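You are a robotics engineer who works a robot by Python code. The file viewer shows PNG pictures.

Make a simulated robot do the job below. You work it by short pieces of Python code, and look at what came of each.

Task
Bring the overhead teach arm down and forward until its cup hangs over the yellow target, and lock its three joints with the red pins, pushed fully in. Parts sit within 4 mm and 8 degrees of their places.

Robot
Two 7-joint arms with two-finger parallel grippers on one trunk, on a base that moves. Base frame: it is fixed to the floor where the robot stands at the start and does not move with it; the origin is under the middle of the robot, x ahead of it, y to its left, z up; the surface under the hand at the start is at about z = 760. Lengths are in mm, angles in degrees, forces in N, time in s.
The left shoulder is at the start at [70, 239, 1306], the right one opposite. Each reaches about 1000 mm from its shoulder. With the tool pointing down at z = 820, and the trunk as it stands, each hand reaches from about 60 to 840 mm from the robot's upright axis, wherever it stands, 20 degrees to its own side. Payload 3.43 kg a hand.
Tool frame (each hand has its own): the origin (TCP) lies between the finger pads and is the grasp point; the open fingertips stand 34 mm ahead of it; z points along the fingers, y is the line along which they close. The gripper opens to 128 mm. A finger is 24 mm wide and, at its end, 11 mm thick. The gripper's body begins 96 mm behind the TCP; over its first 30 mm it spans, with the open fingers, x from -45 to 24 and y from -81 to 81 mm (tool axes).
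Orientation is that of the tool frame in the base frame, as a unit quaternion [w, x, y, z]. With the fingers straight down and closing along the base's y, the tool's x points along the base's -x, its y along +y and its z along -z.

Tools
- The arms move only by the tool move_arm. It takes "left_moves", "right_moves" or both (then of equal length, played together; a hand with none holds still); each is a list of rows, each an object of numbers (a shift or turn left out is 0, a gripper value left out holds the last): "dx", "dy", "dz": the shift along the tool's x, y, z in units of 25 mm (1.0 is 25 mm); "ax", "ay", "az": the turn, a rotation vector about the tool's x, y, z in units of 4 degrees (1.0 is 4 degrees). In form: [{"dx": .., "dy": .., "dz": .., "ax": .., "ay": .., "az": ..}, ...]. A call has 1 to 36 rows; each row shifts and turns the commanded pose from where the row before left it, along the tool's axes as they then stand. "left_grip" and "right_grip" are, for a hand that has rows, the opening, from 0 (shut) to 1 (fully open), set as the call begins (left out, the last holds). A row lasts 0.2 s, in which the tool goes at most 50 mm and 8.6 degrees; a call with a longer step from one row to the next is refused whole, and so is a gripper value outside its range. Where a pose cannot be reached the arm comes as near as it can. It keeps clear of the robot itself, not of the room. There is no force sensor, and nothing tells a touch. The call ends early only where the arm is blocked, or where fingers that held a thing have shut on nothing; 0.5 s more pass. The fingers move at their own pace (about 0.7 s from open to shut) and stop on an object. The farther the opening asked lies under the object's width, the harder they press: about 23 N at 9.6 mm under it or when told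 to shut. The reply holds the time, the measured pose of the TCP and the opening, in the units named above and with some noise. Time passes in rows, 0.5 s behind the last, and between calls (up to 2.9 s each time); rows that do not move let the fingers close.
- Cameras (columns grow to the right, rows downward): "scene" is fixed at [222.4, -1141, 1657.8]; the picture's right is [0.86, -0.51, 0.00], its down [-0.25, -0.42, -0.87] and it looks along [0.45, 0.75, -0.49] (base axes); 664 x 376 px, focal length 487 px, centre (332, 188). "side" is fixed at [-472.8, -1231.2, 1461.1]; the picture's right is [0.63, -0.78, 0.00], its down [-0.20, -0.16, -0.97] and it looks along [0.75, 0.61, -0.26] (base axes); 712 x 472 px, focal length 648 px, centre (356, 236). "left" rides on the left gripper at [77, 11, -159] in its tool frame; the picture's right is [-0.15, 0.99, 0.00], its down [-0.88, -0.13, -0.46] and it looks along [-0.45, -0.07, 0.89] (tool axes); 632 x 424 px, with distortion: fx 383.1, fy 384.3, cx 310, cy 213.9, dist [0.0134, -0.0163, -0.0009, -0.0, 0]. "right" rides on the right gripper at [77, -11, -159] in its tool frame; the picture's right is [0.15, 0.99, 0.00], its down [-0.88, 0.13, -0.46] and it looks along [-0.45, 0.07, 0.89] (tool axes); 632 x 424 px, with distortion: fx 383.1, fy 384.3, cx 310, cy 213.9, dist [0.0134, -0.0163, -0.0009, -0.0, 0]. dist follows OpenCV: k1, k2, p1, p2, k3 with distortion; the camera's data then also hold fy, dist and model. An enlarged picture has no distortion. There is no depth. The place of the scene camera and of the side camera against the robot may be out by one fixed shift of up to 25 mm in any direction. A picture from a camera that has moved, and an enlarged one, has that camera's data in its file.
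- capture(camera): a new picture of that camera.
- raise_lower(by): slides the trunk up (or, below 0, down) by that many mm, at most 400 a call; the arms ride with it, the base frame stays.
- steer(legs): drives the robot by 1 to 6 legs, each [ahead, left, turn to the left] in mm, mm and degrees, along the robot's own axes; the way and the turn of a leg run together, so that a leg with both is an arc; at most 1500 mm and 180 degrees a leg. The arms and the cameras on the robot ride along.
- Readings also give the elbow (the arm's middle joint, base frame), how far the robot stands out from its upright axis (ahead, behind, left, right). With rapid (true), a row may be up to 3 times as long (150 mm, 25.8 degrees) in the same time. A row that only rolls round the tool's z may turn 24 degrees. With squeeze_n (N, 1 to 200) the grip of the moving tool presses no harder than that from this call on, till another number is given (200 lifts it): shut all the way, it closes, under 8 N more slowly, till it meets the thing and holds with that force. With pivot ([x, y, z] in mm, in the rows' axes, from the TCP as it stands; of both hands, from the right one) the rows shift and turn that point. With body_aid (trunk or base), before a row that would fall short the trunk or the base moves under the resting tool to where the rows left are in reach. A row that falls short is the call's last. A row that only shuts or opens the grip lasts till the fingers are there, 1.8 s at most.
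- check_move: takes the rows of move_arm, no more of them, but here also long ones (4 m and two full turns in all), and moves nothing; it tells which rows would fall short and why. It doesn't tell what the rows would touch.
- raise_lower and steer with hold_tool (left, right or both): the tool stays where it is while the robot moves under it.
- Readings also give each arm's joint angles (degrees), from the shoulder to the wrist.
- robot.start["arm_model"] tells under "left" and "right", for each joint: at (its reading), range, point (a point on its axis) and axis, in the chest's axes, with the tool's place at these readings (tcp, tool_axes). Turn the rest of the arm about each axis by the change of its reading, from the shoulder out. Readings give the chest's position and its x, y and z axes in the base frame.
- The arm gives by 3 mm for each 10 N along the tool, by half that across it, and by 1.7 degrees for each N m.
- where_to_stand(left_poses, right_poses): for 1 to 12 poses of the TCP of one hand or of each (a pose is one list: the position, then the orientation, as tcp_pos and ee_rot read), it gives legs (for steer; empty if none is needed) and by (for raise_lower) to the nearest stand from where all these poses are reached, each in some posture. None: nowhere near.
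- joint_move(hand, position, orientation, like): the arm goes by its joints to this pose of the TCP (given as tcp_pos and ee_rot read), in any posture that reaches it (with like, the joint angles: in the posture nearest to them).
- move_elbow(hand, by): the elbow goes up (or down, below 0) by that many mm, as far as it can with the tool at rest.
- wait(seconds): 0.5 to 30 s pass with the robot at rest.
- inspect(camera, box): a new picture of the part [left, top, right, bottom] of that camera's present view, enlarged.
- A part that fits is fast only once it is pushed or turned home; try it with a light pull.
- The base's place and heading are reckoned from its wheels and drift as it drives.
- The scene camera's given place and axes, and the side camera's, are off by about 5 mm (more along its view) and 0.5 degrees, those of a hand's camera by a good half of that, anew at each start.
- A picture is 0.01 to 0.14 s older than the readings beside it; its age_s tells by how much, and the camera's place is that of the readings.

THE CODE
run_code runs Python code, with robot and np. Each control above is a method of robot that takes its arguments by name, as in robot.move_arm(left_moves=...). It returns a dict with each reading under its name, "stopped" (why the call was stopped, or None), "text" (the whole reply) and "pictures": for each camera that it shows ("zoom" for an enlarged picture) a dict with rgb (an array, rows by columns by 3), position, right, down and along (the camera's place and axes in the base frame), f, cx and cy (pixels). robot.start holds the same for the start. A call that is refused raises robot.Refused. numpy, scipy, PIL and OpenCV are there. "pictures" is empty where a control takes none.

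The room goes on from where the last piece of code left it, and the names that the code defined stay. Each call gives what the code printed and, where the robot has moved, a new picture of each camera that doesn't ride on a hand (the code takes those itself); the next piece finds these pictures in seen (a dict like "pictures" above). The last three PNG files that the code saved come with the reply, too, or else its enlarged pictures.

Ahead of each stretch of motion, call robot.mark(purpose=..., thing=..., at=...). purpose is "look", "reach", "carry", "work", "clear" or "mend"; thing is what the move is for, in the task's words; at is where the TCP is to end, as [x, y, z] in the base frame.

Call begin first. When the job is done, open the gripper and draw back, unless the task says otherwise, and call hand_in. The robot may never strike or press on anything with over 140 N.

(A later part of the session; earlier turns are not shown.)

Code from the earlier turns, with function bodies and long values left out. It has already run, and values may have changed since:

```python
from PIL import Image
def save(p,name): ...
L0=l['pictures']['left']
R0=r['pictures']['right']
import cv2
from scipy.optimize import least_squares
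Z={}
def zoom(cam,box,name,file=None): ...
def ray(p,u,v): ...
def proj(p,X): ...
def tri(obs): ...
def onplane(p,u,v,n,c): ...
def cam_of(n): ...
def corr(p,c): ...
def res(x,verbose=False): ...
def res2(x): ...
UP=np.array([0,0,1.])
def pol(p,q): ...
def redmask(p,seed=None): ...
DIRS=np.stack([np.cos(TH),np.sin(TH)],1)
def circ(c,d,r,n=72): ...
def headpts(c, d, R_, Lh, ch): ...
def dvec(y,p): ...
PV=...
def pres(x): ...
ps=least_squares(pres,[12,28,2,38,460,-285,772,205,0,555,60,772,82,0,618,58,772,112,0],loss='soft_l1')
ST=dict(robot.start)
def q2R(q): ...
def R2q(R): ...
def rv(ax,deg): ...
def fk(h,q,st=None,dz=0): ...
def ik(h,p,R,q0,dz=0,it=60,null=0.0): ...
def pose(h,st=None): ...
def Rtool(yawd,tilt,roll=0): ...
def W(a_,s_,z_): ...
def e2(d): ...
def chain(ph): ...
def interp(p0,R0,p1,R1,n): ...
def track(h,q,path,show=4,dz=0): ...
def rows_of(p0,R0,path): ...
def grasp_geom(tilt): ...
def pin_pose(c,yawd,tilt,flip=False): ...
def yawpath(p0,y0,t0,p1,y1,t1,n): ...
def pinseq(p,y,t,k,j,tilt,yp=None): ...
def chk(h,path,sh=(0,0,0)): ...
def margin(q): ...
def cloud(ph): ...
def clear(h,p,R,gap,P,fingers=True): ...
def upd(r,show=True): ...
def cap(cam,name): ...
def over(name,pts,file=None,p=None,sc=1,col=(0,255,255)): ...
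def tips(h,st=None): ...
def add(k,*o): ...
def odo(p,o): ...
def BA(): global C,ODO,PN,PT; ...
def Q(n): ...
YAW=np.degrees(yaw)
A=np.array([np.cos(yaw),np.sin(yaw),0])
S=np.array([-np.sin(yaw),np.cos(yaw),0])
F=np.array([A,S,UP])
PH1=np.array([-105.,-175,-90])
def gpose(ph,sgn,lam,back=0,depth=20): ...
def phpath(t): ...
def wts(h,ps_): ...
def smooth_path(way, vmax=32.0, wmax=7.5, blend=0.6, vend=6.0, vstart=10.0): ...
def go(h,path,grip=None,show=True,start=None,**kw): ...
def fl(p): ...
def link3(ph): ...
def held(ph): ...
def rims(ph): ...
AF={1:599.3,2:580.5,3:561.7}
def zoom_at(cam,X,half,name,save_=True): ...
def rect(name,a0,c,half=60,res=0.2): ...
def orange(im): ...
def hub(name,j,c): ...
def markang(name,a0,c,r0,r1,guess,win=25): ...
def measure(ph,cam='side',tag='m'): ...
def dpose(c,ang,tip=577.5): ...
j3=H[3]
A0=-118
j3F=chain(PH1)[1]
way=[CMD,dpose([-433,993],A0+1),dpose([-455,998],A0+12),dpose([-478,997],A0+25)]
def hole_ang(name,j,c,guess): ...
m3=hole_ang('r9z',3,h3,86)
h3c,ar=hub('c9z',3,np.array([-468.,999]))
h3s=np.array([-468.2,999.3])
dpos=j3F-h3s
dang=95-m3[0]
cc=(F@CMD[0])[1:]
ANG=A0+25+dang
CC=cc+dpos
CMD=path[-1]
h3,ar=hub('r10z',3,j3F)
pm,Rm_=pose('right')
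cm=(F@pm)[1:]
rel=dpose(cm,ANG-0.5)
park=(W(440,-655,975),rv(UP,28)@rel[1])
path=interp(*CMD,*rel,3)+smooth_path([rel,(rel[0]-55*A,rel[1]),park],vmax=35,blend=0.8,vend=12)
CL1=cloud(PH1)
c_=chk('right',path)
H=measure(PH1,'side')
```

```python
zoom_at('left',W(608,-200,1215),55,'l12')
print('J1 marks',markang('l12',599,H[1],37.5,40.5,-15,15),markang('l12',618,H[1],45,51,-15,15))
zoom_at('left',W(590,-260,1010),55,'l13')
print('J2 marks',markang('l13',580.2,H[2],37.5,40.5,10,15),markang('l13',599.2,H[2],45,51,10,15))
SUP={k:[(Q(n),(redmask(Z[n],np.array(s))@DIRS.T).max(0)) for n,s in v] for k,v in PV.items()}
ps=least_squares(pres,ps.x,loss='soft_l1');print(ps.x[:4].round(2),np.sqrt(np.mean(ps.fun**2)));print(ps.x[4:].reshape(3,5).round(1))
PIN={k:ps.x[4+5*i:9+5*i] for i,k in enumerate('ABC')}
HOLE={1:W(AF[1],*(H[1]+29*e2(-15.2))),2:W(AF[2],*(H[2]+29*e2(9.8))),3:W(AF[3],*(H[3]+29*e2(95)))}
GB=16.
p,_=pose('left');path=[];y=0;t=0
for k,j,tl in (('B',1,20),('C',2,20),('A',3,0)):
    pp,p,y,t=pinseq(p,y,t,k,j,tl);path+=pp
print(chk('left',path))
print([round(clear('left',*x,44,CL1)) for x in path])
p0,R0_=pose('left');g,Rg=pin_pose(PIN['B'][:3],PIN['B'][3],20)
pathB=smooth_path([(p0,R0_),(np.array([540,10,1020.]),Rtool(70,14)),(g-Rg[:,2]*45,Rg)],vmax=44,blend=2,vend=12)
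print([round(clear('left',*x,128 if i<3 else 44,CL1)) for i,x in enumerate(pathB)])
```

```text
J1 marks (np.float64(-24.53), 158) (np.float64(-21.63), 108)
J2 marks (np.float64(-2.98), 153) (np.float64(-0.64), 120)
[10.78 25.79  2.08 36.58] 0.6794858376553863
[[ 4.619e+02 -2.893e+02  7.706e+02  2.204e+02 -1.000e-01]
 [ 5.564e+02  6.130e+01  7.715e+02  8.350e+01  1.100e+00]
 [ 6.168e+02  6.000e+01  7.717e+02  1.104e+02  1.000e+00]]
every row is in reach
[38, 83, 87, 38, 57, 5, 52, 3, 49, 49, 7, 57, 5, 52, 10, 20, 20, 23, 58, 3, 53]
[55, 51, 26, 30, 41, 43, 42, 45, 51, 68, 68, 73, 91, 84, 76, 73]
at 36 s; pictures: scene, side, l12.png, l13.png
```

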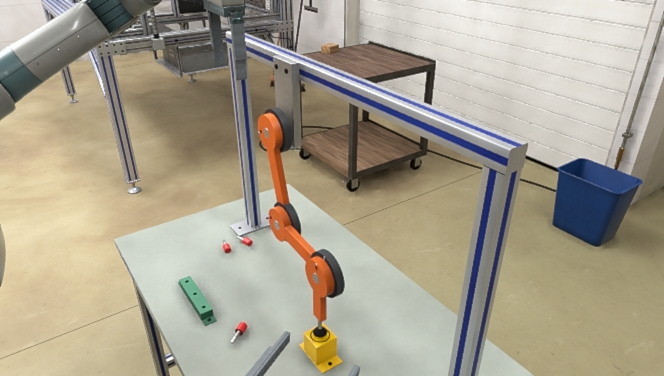

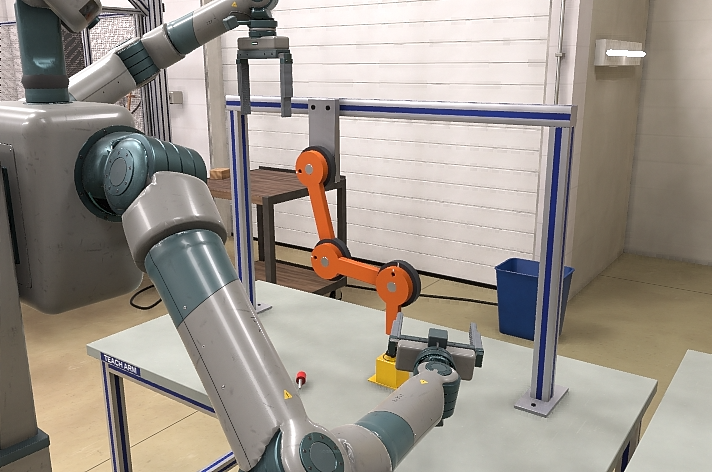

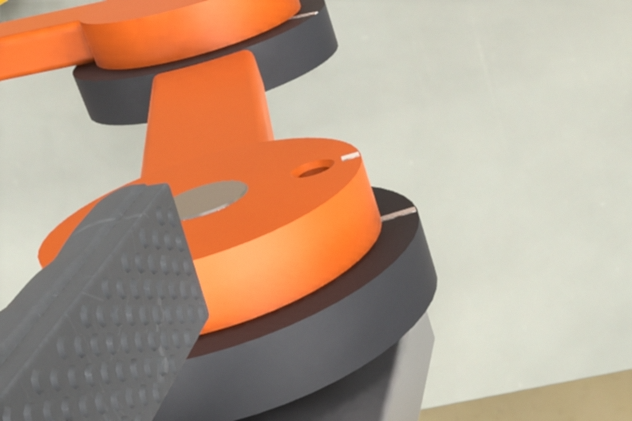

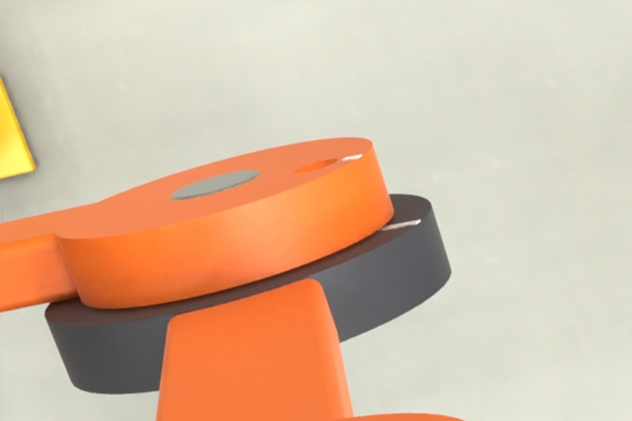

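```python
p0,R0_=pose('left');g,Rg=pin_pose(PIN['B'][:3],PIN['B'][3],20)
pathB=smooth_path([(p0,R0_),(np.array([540,-10,1200.]),Rtool(30,7)),(np.array([548,5,960.]),Rtool(72,17)),(g-Rg[:,2]*40,Rg)],vmax=44,blend=2,vend=12)
cs=[round(clear('left',*x,128 if i<3 else 44,CL1)) for i,x in enumerate(pathB)];print(cs)
c_=chk('left',pathB);print(c_);assert c_.startswith('every') and min(cs)>30
robot.mark(purpose='reach',thing='red pin',at=fl(g))
r=go('left',pathB,grip=46/128)
def pinpts(c,d): return np.vstack([circ(c,d,10.9,24),circ(c-24*d,d,10.9,24),c+np.arange(0,37.5,4.625)[:,None]*d])
zoom_at('left',PIN['B'][:3],50,'l14');over('l14',pinpts(PIN['B'][:3],dvec(PIN['B'][3],0)))
zoom_at('scene',PIN['B'][:3]+[0,0,25],60,'c14');over('c14',np.vstack([tips('left'),pinpts(PIN['B'][:3],dvec(PIN['B'][3],0))]))
```

```text
[57, 56, 40, 53, 60, 63, 65, 60, 58, 73, 69, 75, 91, 81, 76, 75]
every row is in reach
left t 40.9 rows 16 tcp [552.5  24.8 836.8] err(a,s,z) [0.7 2.6 1.1] rot [ 0.03 -0.2   0.08] gap 46.0 q [78.7, 30.7, -111.8, 91.0, -112.0, 80.4, -27.8] elbow [385.6, 200.0, 1218.5] chest [-56.2, -231.2, 1305.3]
at 41 s; pictures: scene, side, l14.png, c14.png
```

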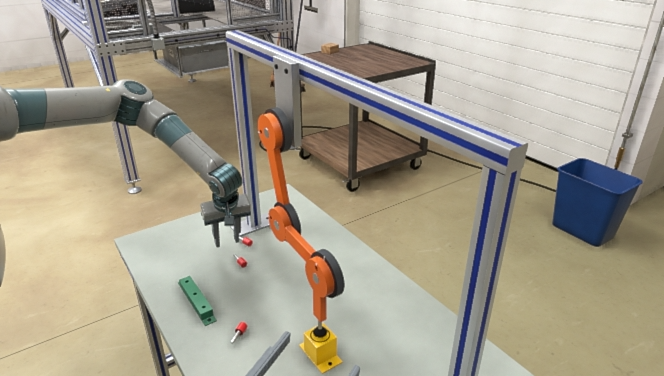

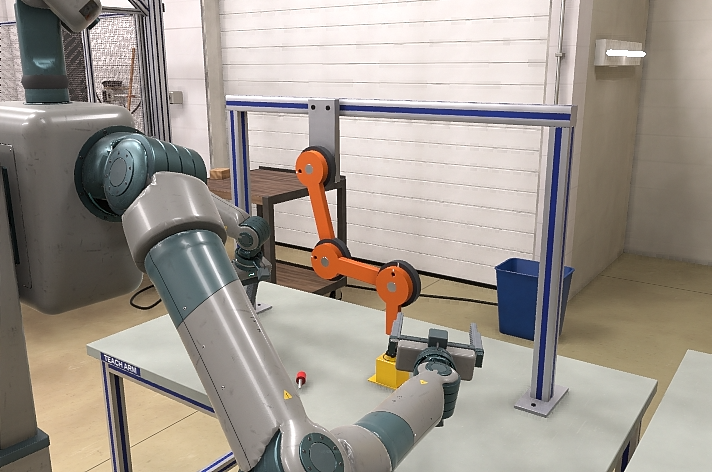

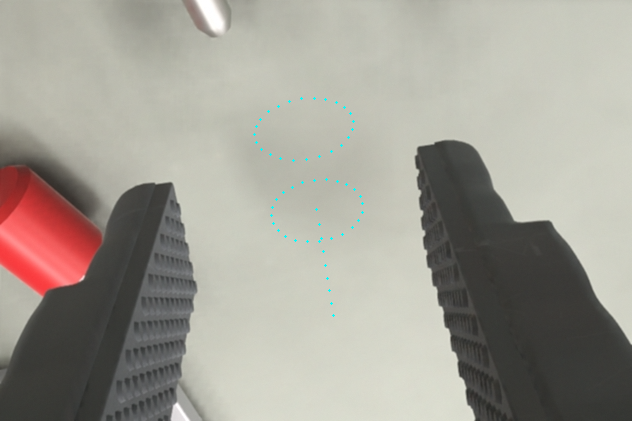

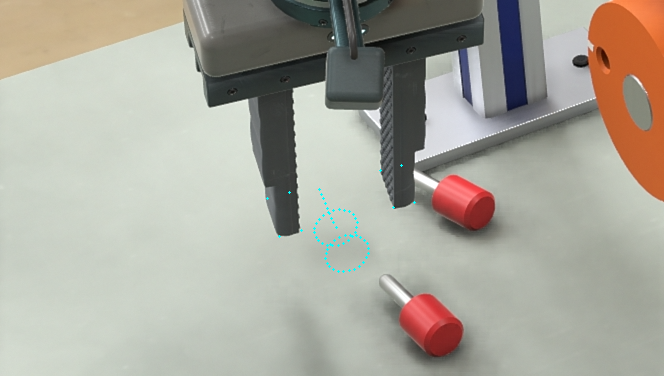

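```python
PD=(10.9,26.,2.0,37.)
def fitpin(views,x0,tipobs=(),lying=True):
    sup=[(Q(n),(redmask(Z[n],np.array(s))@DIRS.T).max(0)) for n,s in views]
    def f(x):
        c=x[:3];d=dvec(*x[3:]);r=[]
        for p,s in sup: r+=list(((proj(p,headpts(c,d,*PD[:3]))@DIRS.T).max(0)-s)*np.linalg.norm(c-p['position'])/p['f']/0.3)
        for n,u,v in tipobs: p=Q(n);r+=list(3*(proj(p,c+d*PD[3])-[u,v])*np.linalg.norm(c-p['position'])/p['f']/0.3)
        if lying: r+=[(x[4]-0.5)*10]
        return np.array(r)
    s=least_squares(f,x0,loss='soft_l1');print(s.x.round(1),'rms mm',round(0.3*np.sqrt(np.mean(s.fun**2)),2));return s.x
cB=onplane(Q('c14'),432,325,UP,771.3);tB=onplane(Q('c14'),384,279,UP,771.3);print(cB,tB)
cap('left','l15');save(Z['l15'],'l15.png')
zoom_at('left',(cB+tB)/2,45,'l16');zoom_at('scene',(cB+tB)/2,45,'c16')
yb=np.degrees(np.arctan2(*(tB-cB)[1::-1]))
xB=fitpin([(n,proj(Q(n),cB)) for n in('l16','c16')],np.r_[cB+13*dvec(yb,0),yb,0])
for n in('l16','c16'): over(n,pinpts(xB[:3],dvec(*xB[3:])))
print(onplane(Q('c14'),464,202,UP,771.3),PIN['C'][:3]-13*dvec(PIN['C'][3],0))
```

```text
[568.98265291 -38.82071622 771.3       ] [562.13380775   8.15977899 771.3       ]
[ 5.684e+02 -2.430e+01  7.692e+02  1.003e+02  5.000e-01] rms mm 2.09
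[621.36384276  49.31171635 771.3       ] [621.31216609  47.83648519 771.6816241 ]
at 41 s; pictures: l15.png, l16.png, c16.png
```

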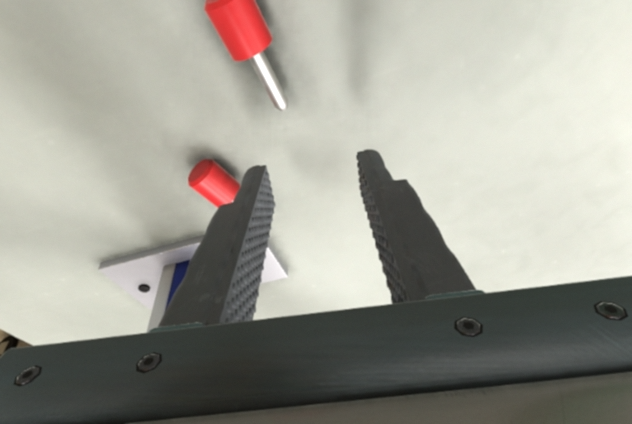

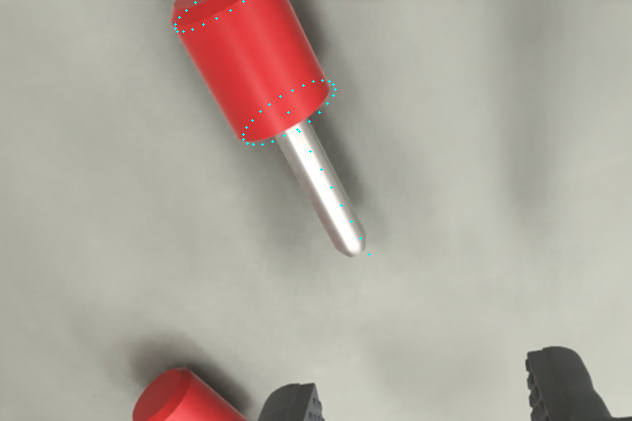

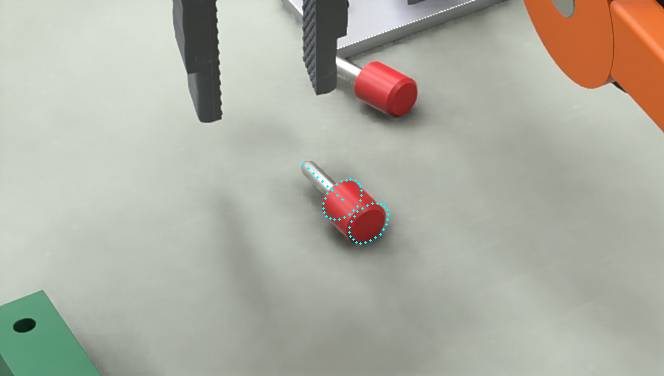

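```python
def fitpin(views,x0,tipobs=(),lying=True,z0=None):
    sup=[]
    for n,s in views:
        M=redmask(Z[n],np.array(s));D=M@DIRS.T;e=M[D.argmax(0)];Hh,Ww=Z[n]['rgb'].shape[:2]
        sup.append((Q(n),D.max(0),(e[:,0]>3)&(e[:,1]>3)&(e[:,0]<Ww-3)&(e[:,1]<Hh-3)))
    def f(x):
        c=x[:3];d=dvec(*x[3:]);r=[]
        for p,s,ok in sup: r+=list((((proj(p,headpts(c,d,*PD[:3]))@DIRS.T).max(0)-s)*np.linalg.norm(c-p['position'])/p['f']/0.3)[ok])
        for n,u,v in tipobs: p=Q(n);r+=list(3*(proj(p,c+d*PD[3])-[u,v])*np.linalg.norm(c-p['position'])/p['f']/0.3)
        if lying: r+=[(x[4]-0.3)*10]
        if z0: r+=[(x[2]-z0)*10]
        return np.array(r)
    s=least_squares(f,x0,loss='soft_l1');print(np.round(s.x,1).tolist(),'rms mm',round(0.3*np.sqrt(np.mean(s.fun**2)),2));return s.x
x1=fitpin([('l16',(250,60))],xB,[('l16',354,252)],z0=771.2)
x2=fitpin([('c16',(355,210))],xB,[('c16',306,164)],z0=771.2)
x3=fitpin([('l16',(250,60)),('c16',(355,210))],xB,[('l16',354,252),('c16',306,164)])
print('bracket',F@onplane(Q('s1'),115,100,S,-226.6+40),F@tri([(Q('sJ1'),514,346),(Q('cJ1'),452,305)])[0])
for tl in (0,5,8,12,16,20):
    g,Rg=pin_pose(x1[:3],x1[3],tl)
    print(tl,round(clear('left',g,Rg,46,CL1)),round(clear('left',g+[0,0,35],Rg,46,CL1)),'J1 body',round(clear('left',*pin_pose(HOLE[1],YAW,tl),22,CL1,False)),'J2 body',round(clear('left',*pin_pose(HOLE[2],YAW,tl),22,CL1,False)))
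```

```text
[569.3, -26.0, 771.2, 96.4, 0.2] rms mm 0.72
[567.2, -26.8, 771.2, 97.3, 0.2] rms mm 0.24
[568.0, -25.6, 770.2, 97.9, 0.1] rms mm 1.1
bracket [ 649.50883932 -186.6        1276.3511602 ] [ 648.6483799 -264.779775  1186.2      ]
0 46 45 J1 body 9 J2 body 0
5 30 29 J1 body 20 J2 body 0
8 23 20 J1 body 26 J2 body 7
12 18 7 J1 body 35 J2 body 16
16 16 0 J1 body 45 J2 body 25
20 17 0 J1 body 54 J2 body 35
at 41 s; pictures: none, as the robot has not moved
```

```python
def grasp_geom(tilt):
    t=np.radians(tilt); return (11.0-2.7-12*np.sin(t))/np.cos(t)
PIN['B']=np.array([568.,-26.3,771.1,97.,0]);TB=7
p0,R0_=pose('left');g,Rg=pin_pose(PIN['B'][:3],PIN['B'][3],TB)
path=smooth_path([(p0,R0_),(g+[0,0,32],Rg),(g,Rg)],vmax=28,blend=0.6,vend=4)
h,Rh=pin_pose(HOLE[1],YAW,TB)
cs=[round(clear('left',*x,46,CL1)) for x in path];print(cs)
c_=chk('left',path+[(np.array([520,-40,900.]),Rtool(80,TB)),(h-60*A,Rh),(h,Rh)]);print(c_);assert c_.startswith('every') and min(cs)>18
robot.mark(purpose='reach',thing='red pin',at=fl(g))
r=go('left',path)
zoom_at('left',PIN['B'][:3],45,'l17')
zoom_at('scene',PIN['B'][:3],45,'c17');over('c17',tips('left'))
```

```text
[65, 49, 34, 24, 22, 24, 25]
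every row is in reach
left t 42.6 rows 7 tcp [568.6 -47.8 795.5] err(a,s,z) [-1.9 -2.2 -2.5] rot [ 0.15  0.23 -0.08] gap 46.0 q [72.7, 26.3, -105.4, 80.7, -105.7, 71.7, -22.6] elbow [388.6, 168.3, 1180.5] chest [-56.1, -231.4, 1305.9]
at 43 s; pictures: scene, side, l17.png, c17.png
```

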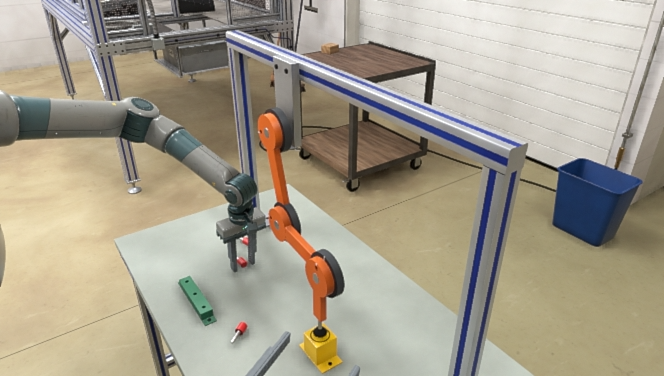

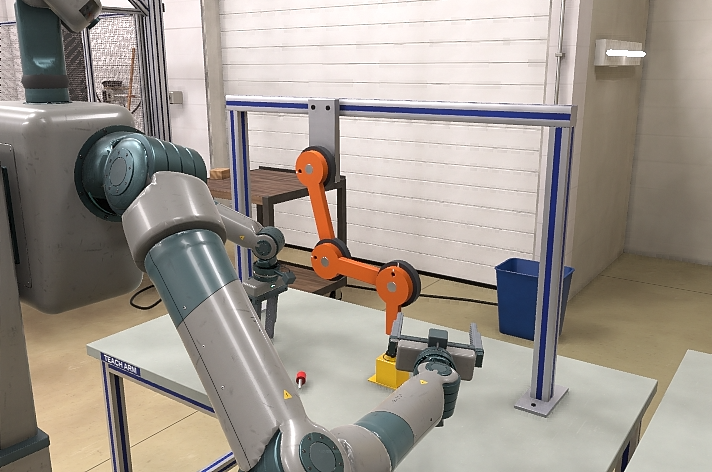

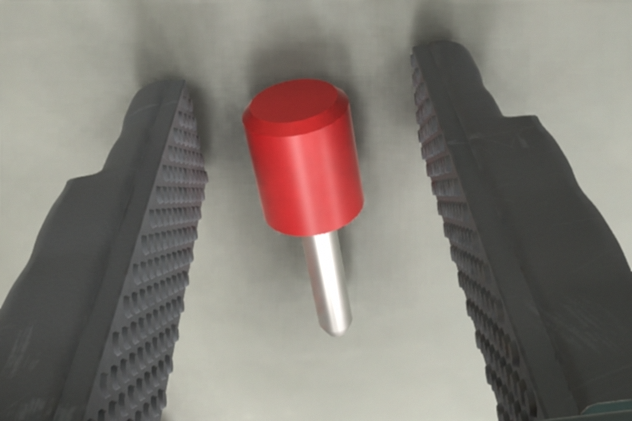

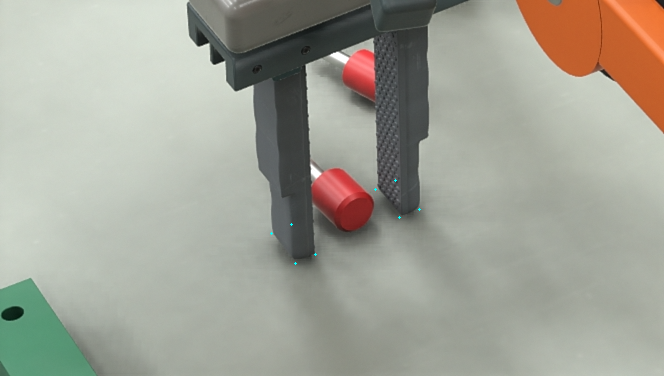

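```python
q_=robot.capture(camera='left');print(q_.keys(),q_['text'])
def camM(p): 
    U,_,Vt=np.linalg.svd(np.array([p['right'],p['down'],p['along']]).T);return U@Vt
def mount(h):
    s=1 if h=='left' else -1;pos=np.array([77,11*s,-159.])
    P_=L0 if h=='left' else R0;p,R=pose(h,robot.start)
    return R.T@(P_['position']-p),R.T@camM(P_)
MT={h:mount(h) for h in('left','right')};print(MT['left'])
def tool_of(p,h='left'):
    R=camM(p)@MT[h][1].T;return p['position']-R@MT[h][0],R
for n in('l14','l15','l16','l17'): print(n,tool_of(Z[n])[0].round(1))
for i in range(3): print(tool_of(robot.capture(camera='left')['pictures']['left'])[0].round(1))
print(g,pathB[-1][0])
```

```text
dict_keys(['stopped', 'text', 'taken', 'pictures']) taken
(array([  77.59542611,   10.03923008, -157.7653438 ]), array([[-0.14631575, -0.8801153 , -0.45165114],
       [ 0.98923687, -0.1308472 , -0.06549371],
       [-0.00145527, -0.45637272,  0.88978751]]))
l14 [551.2  25.6 837.9]
l15 [551.2  25.6 837.9]
l16 [551.2  25.6 837.9]
l17 [567.  -46.7 797.4]
[567.  -46.7 797.4]
[567.  -46.7 797.4]
[567.  -46.7 797.4]
[570.35256701 -45.46012074 798.00900128] [552.01163091  22.18391388 835.68022465]
at 43 s; pictures: none, as the robot has not moved
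```

```python
p0,R0_=pose('left')
r=go('left',[(p0+[1.2,1.0,1.0],R0_)]+[(p0+[1.2,1.0,1.0],R0_)]*2,grip=0.0)
assert 18<ST['left_finger_gap']<24
zoom_at('left',PIN['B'][:3],45,'l18',False);gB=pose('left')
h,Rh=pin_pose(HOLE[1],YAW,TB);pre=h-(37+12)*A
path=smooth_path([gB,(gB[0]+[-25,10,45],gB[1]),(np.array([505,-70,1020.]),Rtool(50,TB)),(pre-25*A,Rh),(pre,Rh)],vmax=42,blend=0.8,vend=5)
def pinclear(p,R,tilt,P):
    d=R@[-np.cos(np.radians(tilt)),0,np.sin(np.radians(tilt))];c=p+R[:,2]*(34-grasp_geom(tilt))
    return min(np.linalg.norm(P-(c+d*t),axis=1).min() for t in(20,35,53))
cs=[round(clear('left',*x,22,CL1)) for x in path];print(cs,[round(pinclear(*x,TB,CL1)) for x in path])
c_=chk('left',path+[(h+8*A,Rh)]);print(c_);assert c_.startswith('every') and min(cs)>18
robot.mark(purpose='carry',thing='red pin',at=fl(h))
r=go('left',path)
for cam,n in(('left','l19'),('side','s19'),('scene','c19')): zoom_at(cam,HOLE[1]-30*A,50,n)
```

```text
left t 43.3 rows 3 tcp [569.4 -44.9 796.7] err(a,s,z) [-0.3  1.9  0.2] rot [0. 0. 0.] gap 20.4 q [72.8, 26.3, -105.4, 80.5, -105.6, 71.8, -22.9] elbow [387.4, 170.2, 1179.5] chest [-56.1, -231.3, 1305.9]
[30, 40, 57, 77, 71, 74, 73, 61, 39, 28, 32, 39, 54, 75, 71, 60, 51] [143, 134, 136, 147, 162, 173, 177, 167, 154, 142, 128, 93, 60, 41, 31, 20, 11]
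every row is in reach
left t 47.2 rows 17 tcp [ 542.9 -160.6 1243.3] err(a,s,z) [-0.7  0.3  4.2] rot [-0.25 -0.11 -0.01] gap 20.4 q [108.4, 24.3, -89.0, 98.5, -79.3, 94.3, -101.3] elbow [394.3, 155.1, 1437.7] chest [-55.9, -230.6, 1306.6]
at 47 s; pictures: scene, side, l19.png, s19.png, c19.png
```

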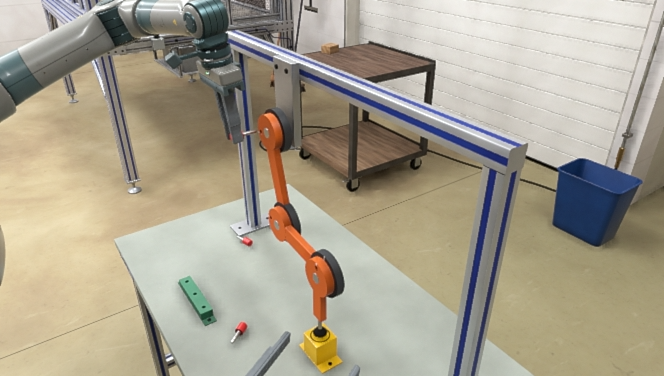

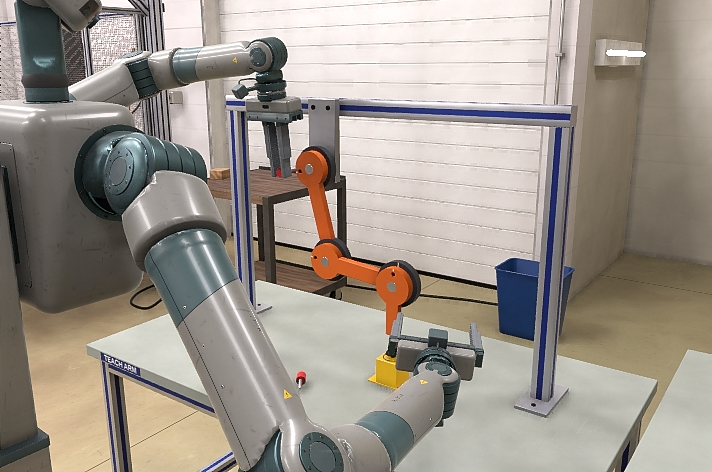

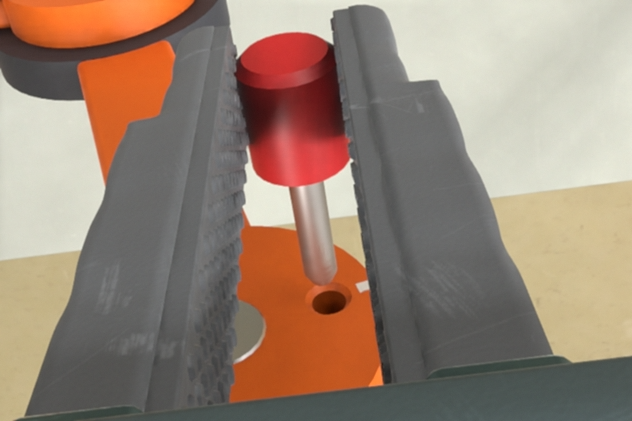

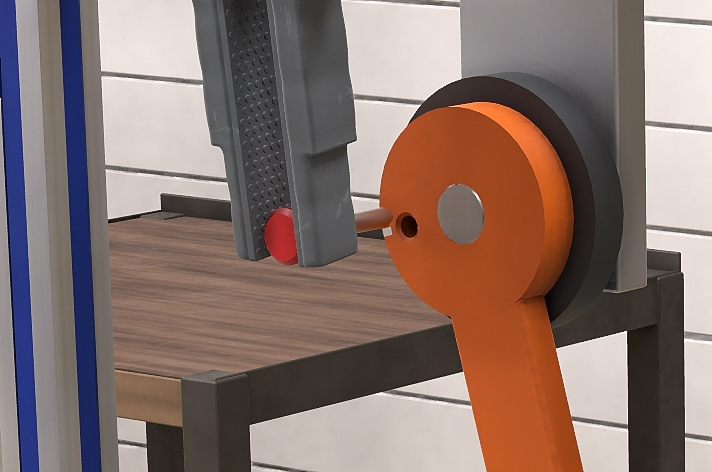

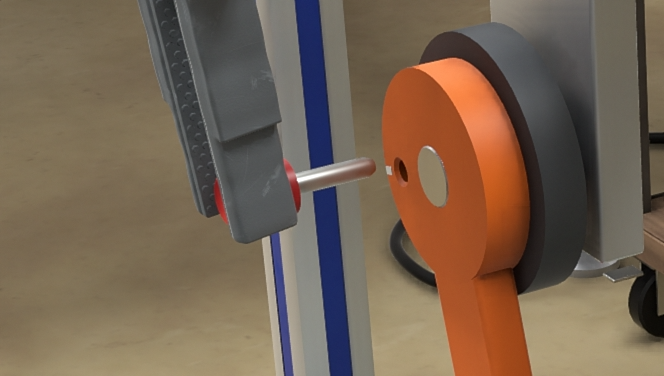

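```python
def align(hole,obs,show=None):
    # obs: name -> dict(hole=(u,v), tip=(u,v), rear=(u,v), base=(u,v))
    Pq={}
    for n,o in obs.items():
        p=dict(Q(n));e=np.array(o['hole'])-proj(p,hole);k=((hole-p['position'])@p['along'])/p['f']
        p['position']=p['position']-k*(e[0]*p['right']+e[1]*p['down']);Pq[n]=p;print(n,'hole off mm',(e*k).round(1),'mm/px',round(k,2))
    def pts(x):
        t=hole+F.T@x[:3];d=dvec(YAW+x[3],x[4]);return dict(tip=t,base=t-37*d,rear=t-63*d),d
    def f(x):
        P,_=pts(x);return np.concatenate([proj(Pq[n],P[k])-o[k] for n,o in obs.items() for k in o if k!='hole'])
    s=least_squares(f,[-12,0,0,0,0]);print('tip - hole (a,s,z)',s.x[:3].round(1),'yaw,pitch',s.x[3:].round(1),'res px',s.fun.round(1))
    P,d=pts(s.x);ims=[]
    for n in obs:
        X=np.vstack([circ(hole,A,6,20),circ(P['tip'],d,2,10),circ(P['tip']-4*d,d,4,14),circ(P['base'],d,4,14),circ(P['rear'],d,8.9,20),circ(P['base'],d,10.9,20)])
        over(n,X,'tmp.jpg',Pq[n],3);c=proj(Pq[n],hole-32*A)*3;w=(170 if cam_of(n)=='left' else 330)
        ims.append(np.array(Image.open('tmp.jpg').crop((int(c[0])-w,int(c[1])-430,int(c[0])+w,int(c[1])+400))))
    Image.fromarray(np.hstack(ims)).save('align.png');return s.x
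xa=align(HOLE[1],{'l19':dict(hole=(329,299.5),tip=(321.5,281.5),rear=(285,54)),'s19':dict(hole=(405,225.5),tip=(387,216.5),rear=(280,237)),'c19':dict(hole=(401,171),tip=(373.5,165.5))})
```

```text
l19 hole off mm [-0.3 -1.1] mm/px 0.25
s19 hole off mm [-1.  -0.4] mm/px 0.4
c19 hole off mm [-0.3  0. ] mm/px 0.39
tip - hole (a,s,z) [-11.1  -0.7   5.2] yaw,pitch [ 0.  -0.3] res px [ 0.7 -0.5 -0.3 -0.8  0.7 -0.4 -0.3 -0.7  1.6 -0.2]
at 47 s; pictures: align.png
```

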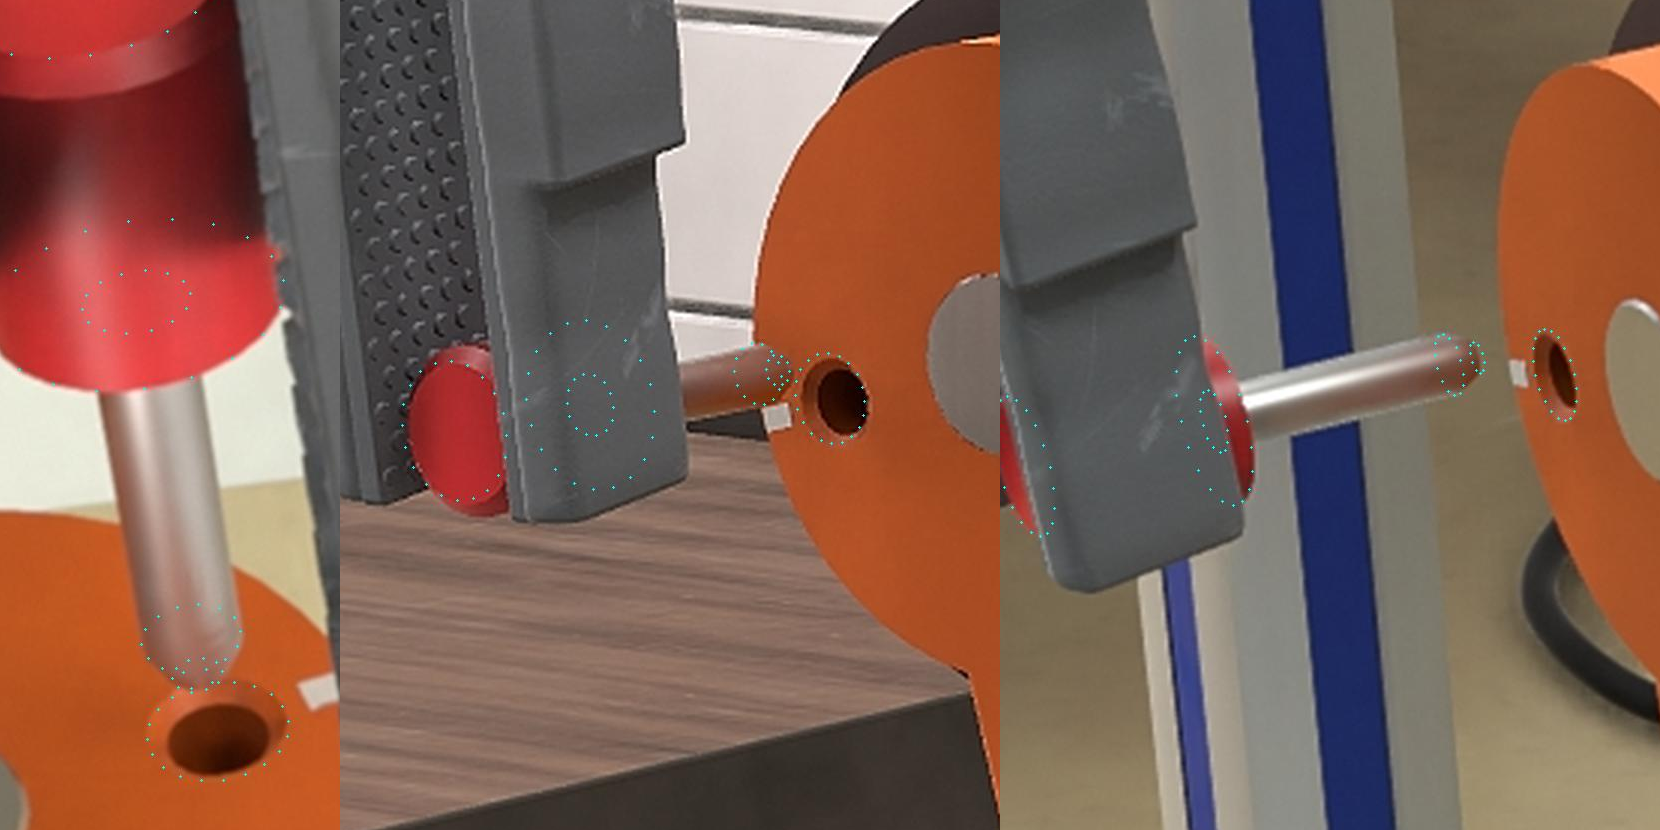

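```python
p0,R0_=pose('left')
TIPT=R0_.T@(HOLE[1]+F.T@xa[:3]-p0);DT=R0_.T@dvec(YAW+xa[3],xa[4]);print(TIPT,DT)
p1=p0+W(-xa[0]-2.5,-xa[1],-xa[2])
robot.mark(purpose='carry',thing='red pin',at=fl(p1+39.5*A))
r=go('left',smooth_path([(p0,R0_),(p1,R0_)],vmax=5,vstart=3,vend=2))
p,R=pose('left');print('tip by reading',(F@(p+R@TIPT-HOLE[1])).round(1))
for cam,n in(('left','l20'),('side','s20'),('scene','c20')): zoom_at(cam,HOLE[1]-30*A,50,n)
```

```text
[-54.23293251  -0.85116242  32.84594935] [-0.99168916  0.00099971  0.12865303]
left t 48.4 rows 4 tcp [ 551.7 -158.9 1236.9] err(a,s,z) [ 0.3  0.4 -1.2] rot [ 0.11 -0.    0.01] gap 20.4 q [107.6, 24.2, -89.3, 97.3, -80.1, 93.9, -102.5] elbow [396.1, 151.9, 1430.0] chest [-55.9, -230.7, 1306.6]
tip by reading [-2.2  0.5 -1.2]
at 48 s; pictures: scene, side, l20.png, s20.png, c20.png
```

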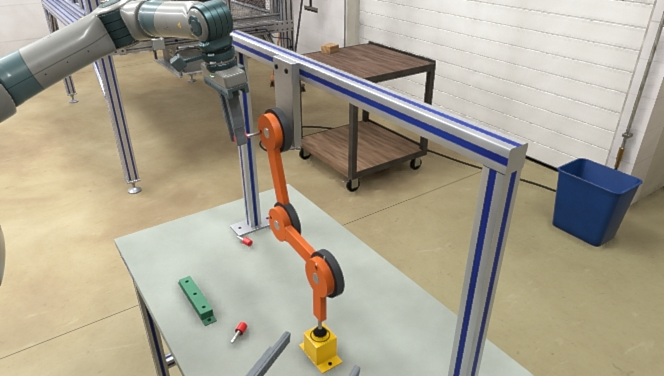

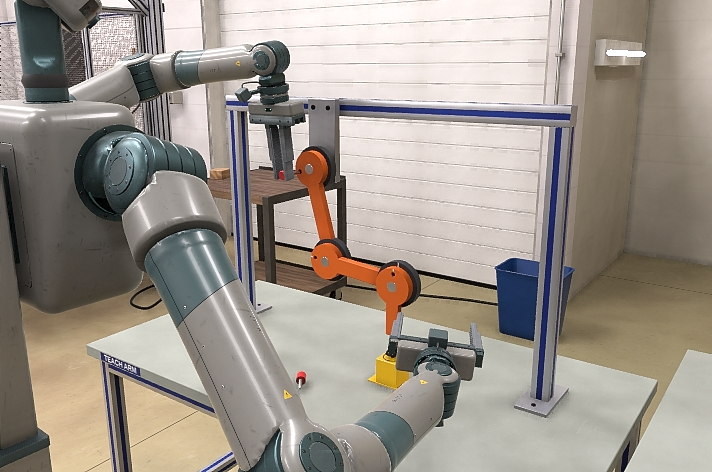

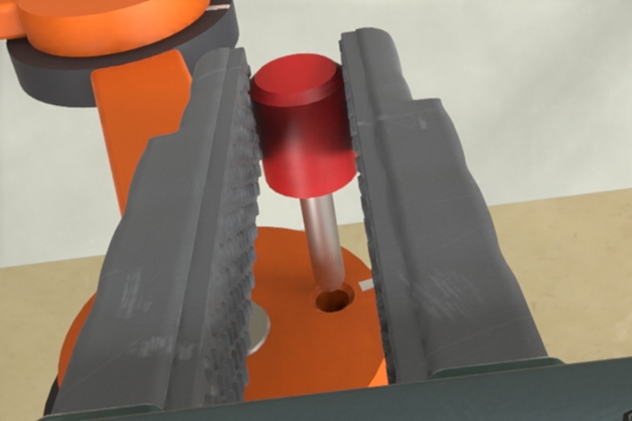

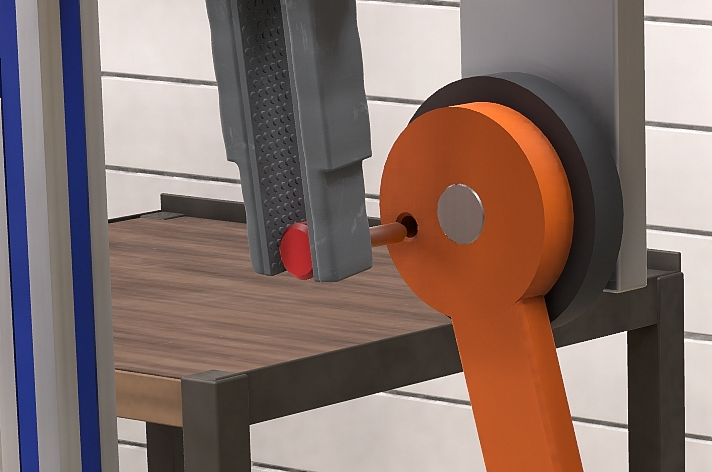

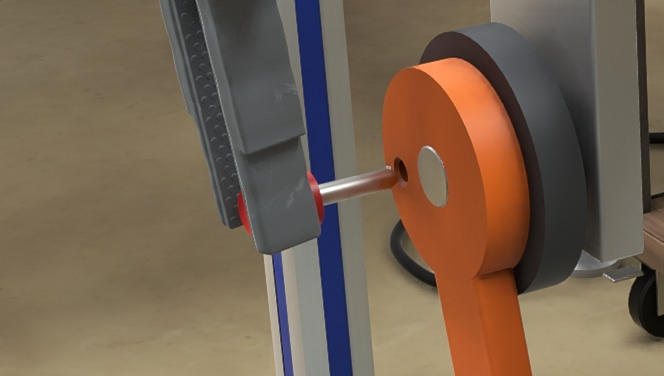

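```python
def tmatch(n0,n1,uv,w=22,s=140):
    a_=np.asarray(Z[n0]['rgb']).astype(np.float32);b_=np.asarray(Z[n1]['rgb']).astype(np.float32);u,v=int(uv[0]),int(uv[1])
    T=a_[v-w:v+w,u-w:u+w];x0=max(0,u-s);y0=max(0,v-s);M=cv2.matchTemplate(b_[y0:v+s,x0:u+s],T,cv2.TM_CCOEFF_NORMED)
    y,x=np.unravel_index(M.argmax(),M.shape)
    sub=lambda l,c,r:(l-r)/(2*(l-2*c+r))
    return np.array([x0+x+sub(*M[y,x-1:x+2])+w+uv[0]-u,y0+y+sub(*M[y-1:y+2,x])+w+uv[1]-v]),M.max()
def moved(X,pairs):
    o=[]
    for n0,n1 in pairs:
        uv,sc=tmatch(n0,n1,proj(Q(n0),X));o.append((Q(n1),*uv));print(n1,uv.round(1),round(float(sc),2))
    Y,e=tri(o);return F@(Y-X),e
rear=HOLE[1]+F.T@xa[:3]-63*A
d_,e_=moved(rear,[('s19','s20'),('c19','c20')]);print(d_.round(1),e_,(xa[:3]+d_).round(1))
xb=align(HOLE[1],{'l20':dict(hole=(334,297),tip=(328,287),rear=(295.5,72.5)),'s20':dict(hole=(405,225.5),tip=(402,231),rear=(295,251.5)),'c20':dict(hole=(401,171),tip=(396.5,176))})
```

```text
s20 [297.7 253. ] 0.96
c20 [248.5 213.6] 0.98
[ 9.2  0.7 -7.1] [0.0, 0.0] [-1.9  0.  -1.9]
l20 hole off mm [ 0.8 -1.9] mm/px 0.26
s20 hole off mm [-1.  -0.4] mm/px 0.4
c20 hole off mm [-0.3  0. ] mm/px 0.39
tip - hole (a,s,z) [-2.2 -0.9 -1.6] yaw,pitch [-0.3 -0.5] res px [ 1.1  0.   0.  -1.6  1.3 -0.7  0.7 -1.4  0.9  0.7]
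at 48 s; pictures: align.png
```

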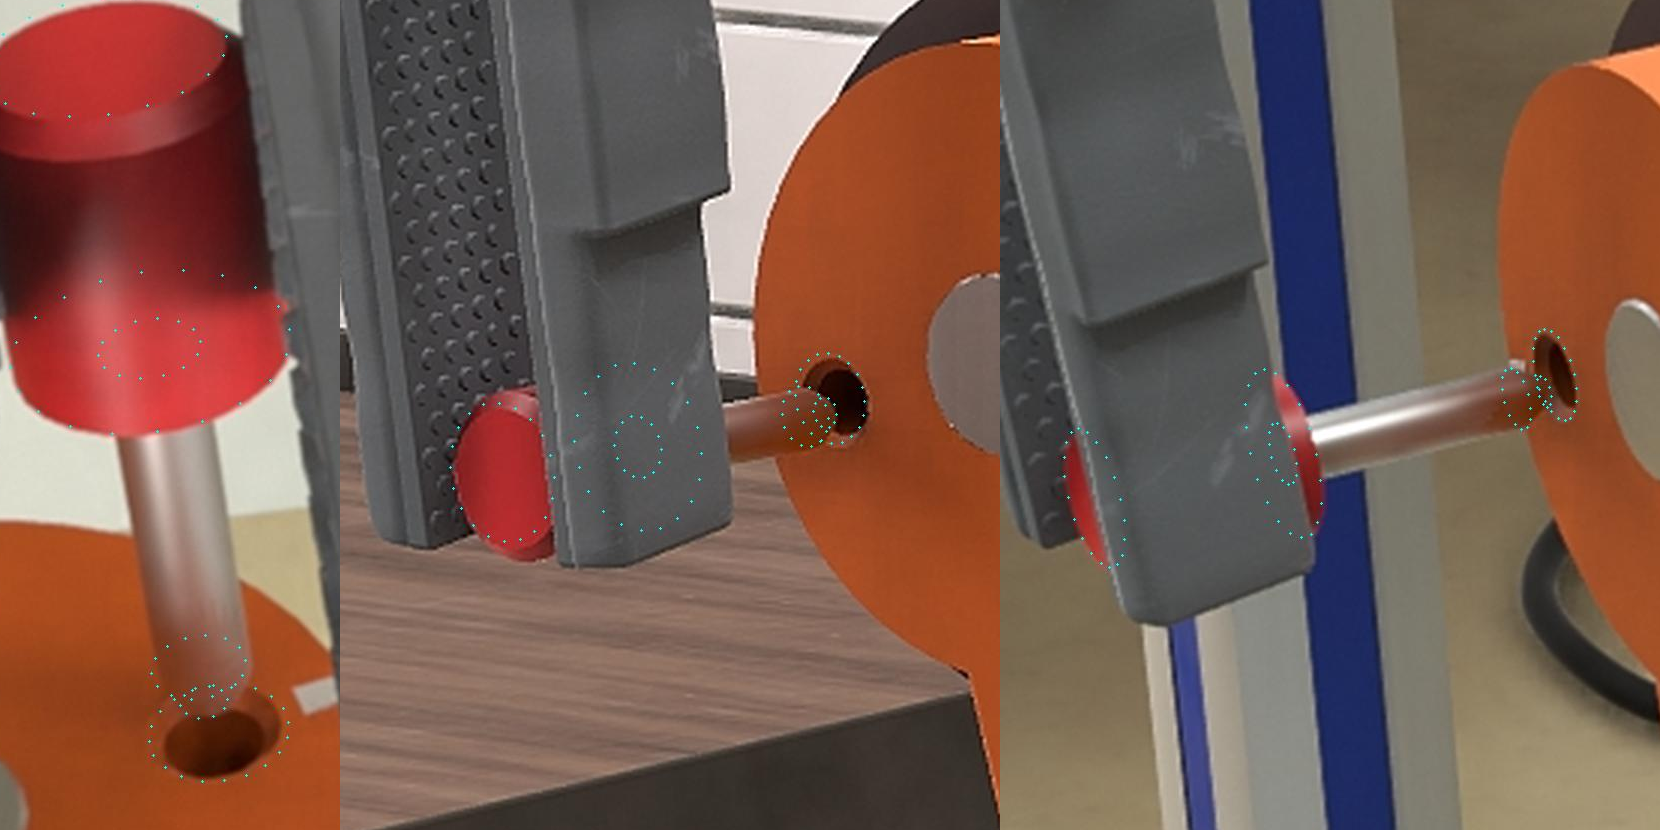

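```python
p0,R0_=pose('left');PRE=(p0,R0_)
way=[(p0,R0_),(p0+W(3,0.1,1.1),R0_),(p0+W(43,0.1,1.1),R0_)]
robot.mark(purpose='work',thing='red pin',at=fl(way[-1][0]))
path=smooth_path(way,vmax=5,vstart=2,vend=2,blend=0.3)
r=go('left',path);CMD=path[-1]
for cam,n in(('left','l21'),('side','s21'),('scene','c21')): zoom_at(cam,HOLE[1]-30*A,50,n)
p,R=pose('left');print('tip by reading',(F@(p+R@TIPT-HOLE[1])).round(1))
d_,e_=moved(rear,[('s19','s21'),('c19','c21')]);print(d_.round(1),e_,(xa[:3]+d_).round(1))
```

```text
left t 50.9 rows 11 tcp [ 589.2 -155.7 1235.9] err(a,s,z) [-5.4  0.5 -2.1] rot [-0.11  0.01 -0.13] gap 20.4 q [106.5, 22.2, -89.6, 88.7, -81.5, 94.3, -109.3] elbow [404.6, 142.4, 1423.5] chest [-58.2, -232.0, 1307.3]
tip by reading [35.4  0.9 -2.2]
s21 [363.2 236.7] 0.97
c21 [339.6 179.8] 0.76
[49.6  3.6 -5.3] [1.3, 1.3] [38.5  2.9 -0.1]
at 51 s; pictures: scene, side, l21.png, s21.png, c21.png
```

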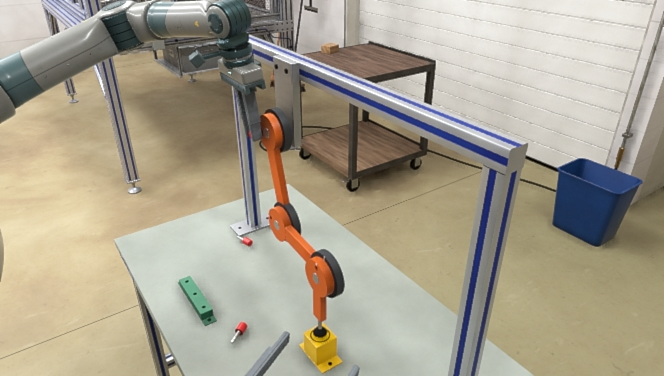

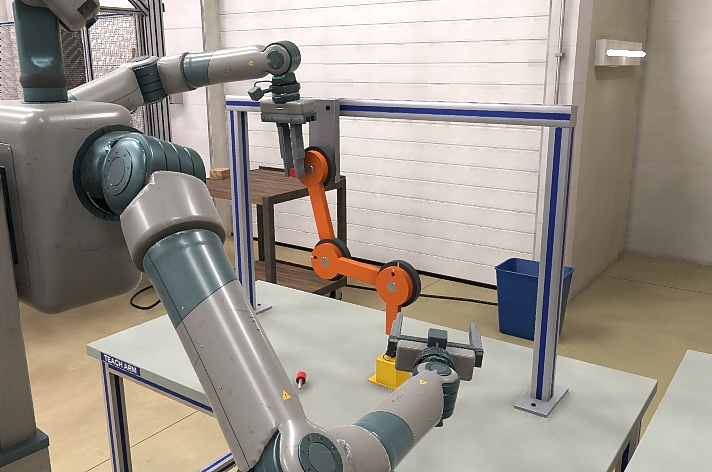

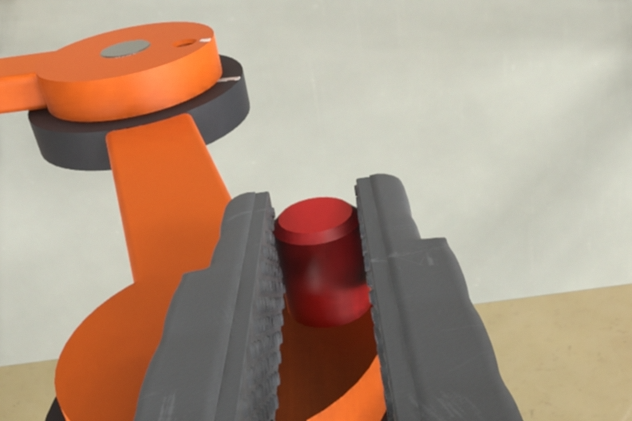

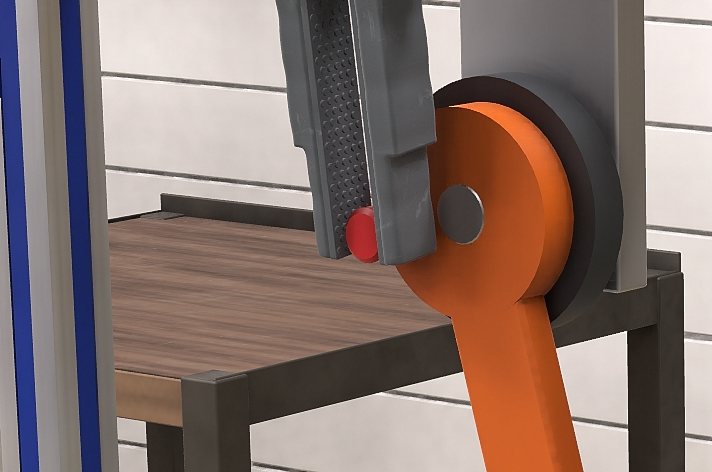

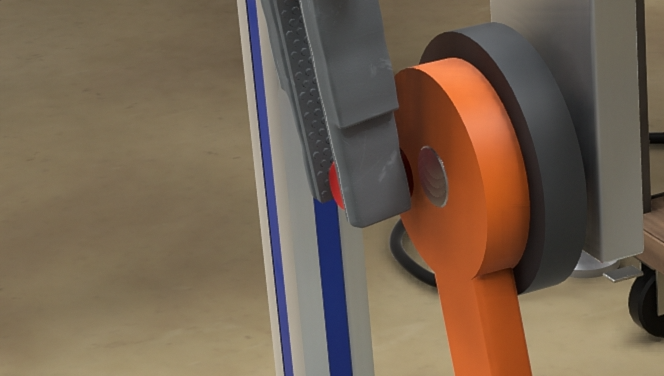

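```python
def shifted(n,hole,uv):
    p=dict(Q(n));e=np.array(uv)-proj(p,hole);k=((hole-p['position'])@p['along'])/p['f']
    p['position']=p['position']-k*(e[0]*p['right']+e[1]*p['down']);return p
def seatpic(hole,views,file='seat.png',gap=0):
    ims=[]
    for n,uv in views:
        p=shifted(n,hole,uv);h_=hole-gap*A
        over(n,np.vstack([circ(h_,A,10.9,24),circ(h_-26*A,A,8.9,24),circ(h_-24*A,A,10.9,24)]),'tmp.bmp',p,5);c=proj(p,hole-13*A)*5
        ims.append(np.array(Image.open('tmp.bmp').crop((int(c[0])-300,int(c[1])-280,int(c[0])+300,int(c[1])+280))))
    Image.fromarray(np.hstack(ims)).save(file)
p=shifted('s21',HOLE[1],(405,225.5))
for g_ in (0,1,2,3,4): print(g_,proj(p,HOLE[1]-(26+g_)*A).round(1))
print('rear in s19 proj',proj(Q('s19'),rear),'picked 280,237')
seatpic(HOLE[1],[('s21',(405,225.5)),('c21',(401,171))])
```

```text
0 [361.8 234.1]
1 [360.1 234.4]
2 [358.5 234.7]
3 [356.8 235.1]
4 [355.1 235.4]
rear in s19 proj [282.26354835 238.027582  ] picked 280,237
at 51 s; pictures: seat.png
```

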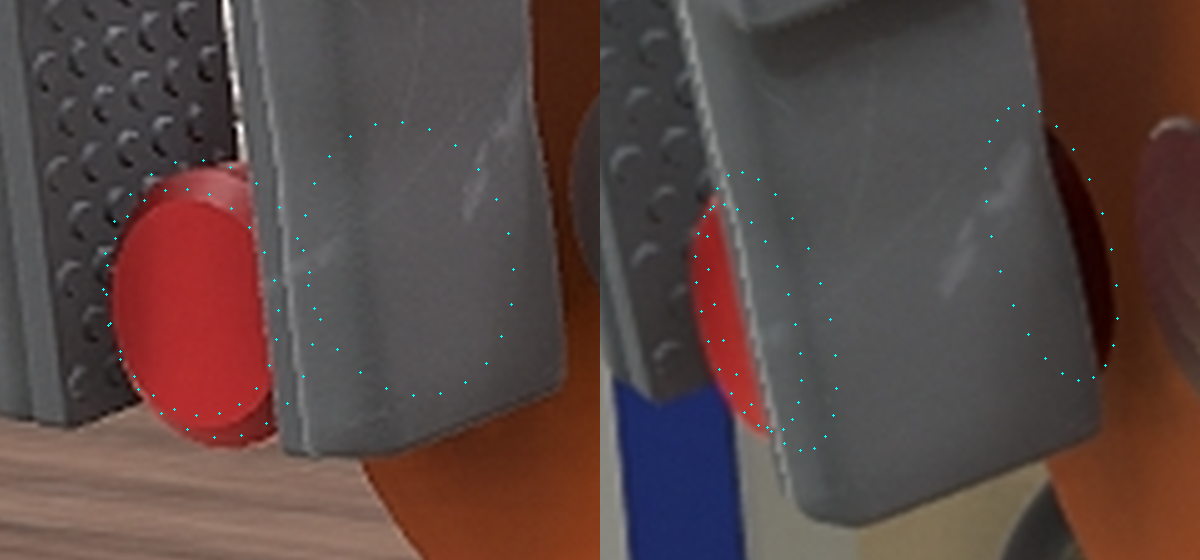

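```python
pc,Rc=CMD
path=[(pc+W(da,0,1.0),Rc) for da in(2,2,-2,-6,-9)]
robot.mark(purpose='work',thing='red pin',at=fl(path[-1][0]))
r=go('left',path,start=CMD);CMD=path[-1]
for cam,n in(('side','s22'),('scene','c22')): zoom_at(cam,HOLE[1]-30*A,50,n,False)
p,R=pose('left');print('tip by reading',(F@(p+R@TIPT-HOLE[1])).round(1))
print(tmatch('s21','s22',(361,236),18))
seatpic(HOLE[1],[('s22',(405,225.5)),('c22',(401,171))])
```

```text
left t 53.2 rows 5 tcp [ 583.4 -156.3 1237.3] err(a,s,z) [-2.2  0.3 -1.7] rot [-0.1   0.12 -0.24] gap 20.4 q [106.7, 22.7, -89.3, 90.4, -81.3, 94.4, -107.9] elbow [401.6, 142.9, 1422.8] chest [-54.8, -231.8, 1307.6]
tip by reading [29.5  0.6 -0.9]
(array([352.28407258, 236.60551399]), np.float32(0.9624185))
at 53 s; pictures: scene, side, seat.png
```

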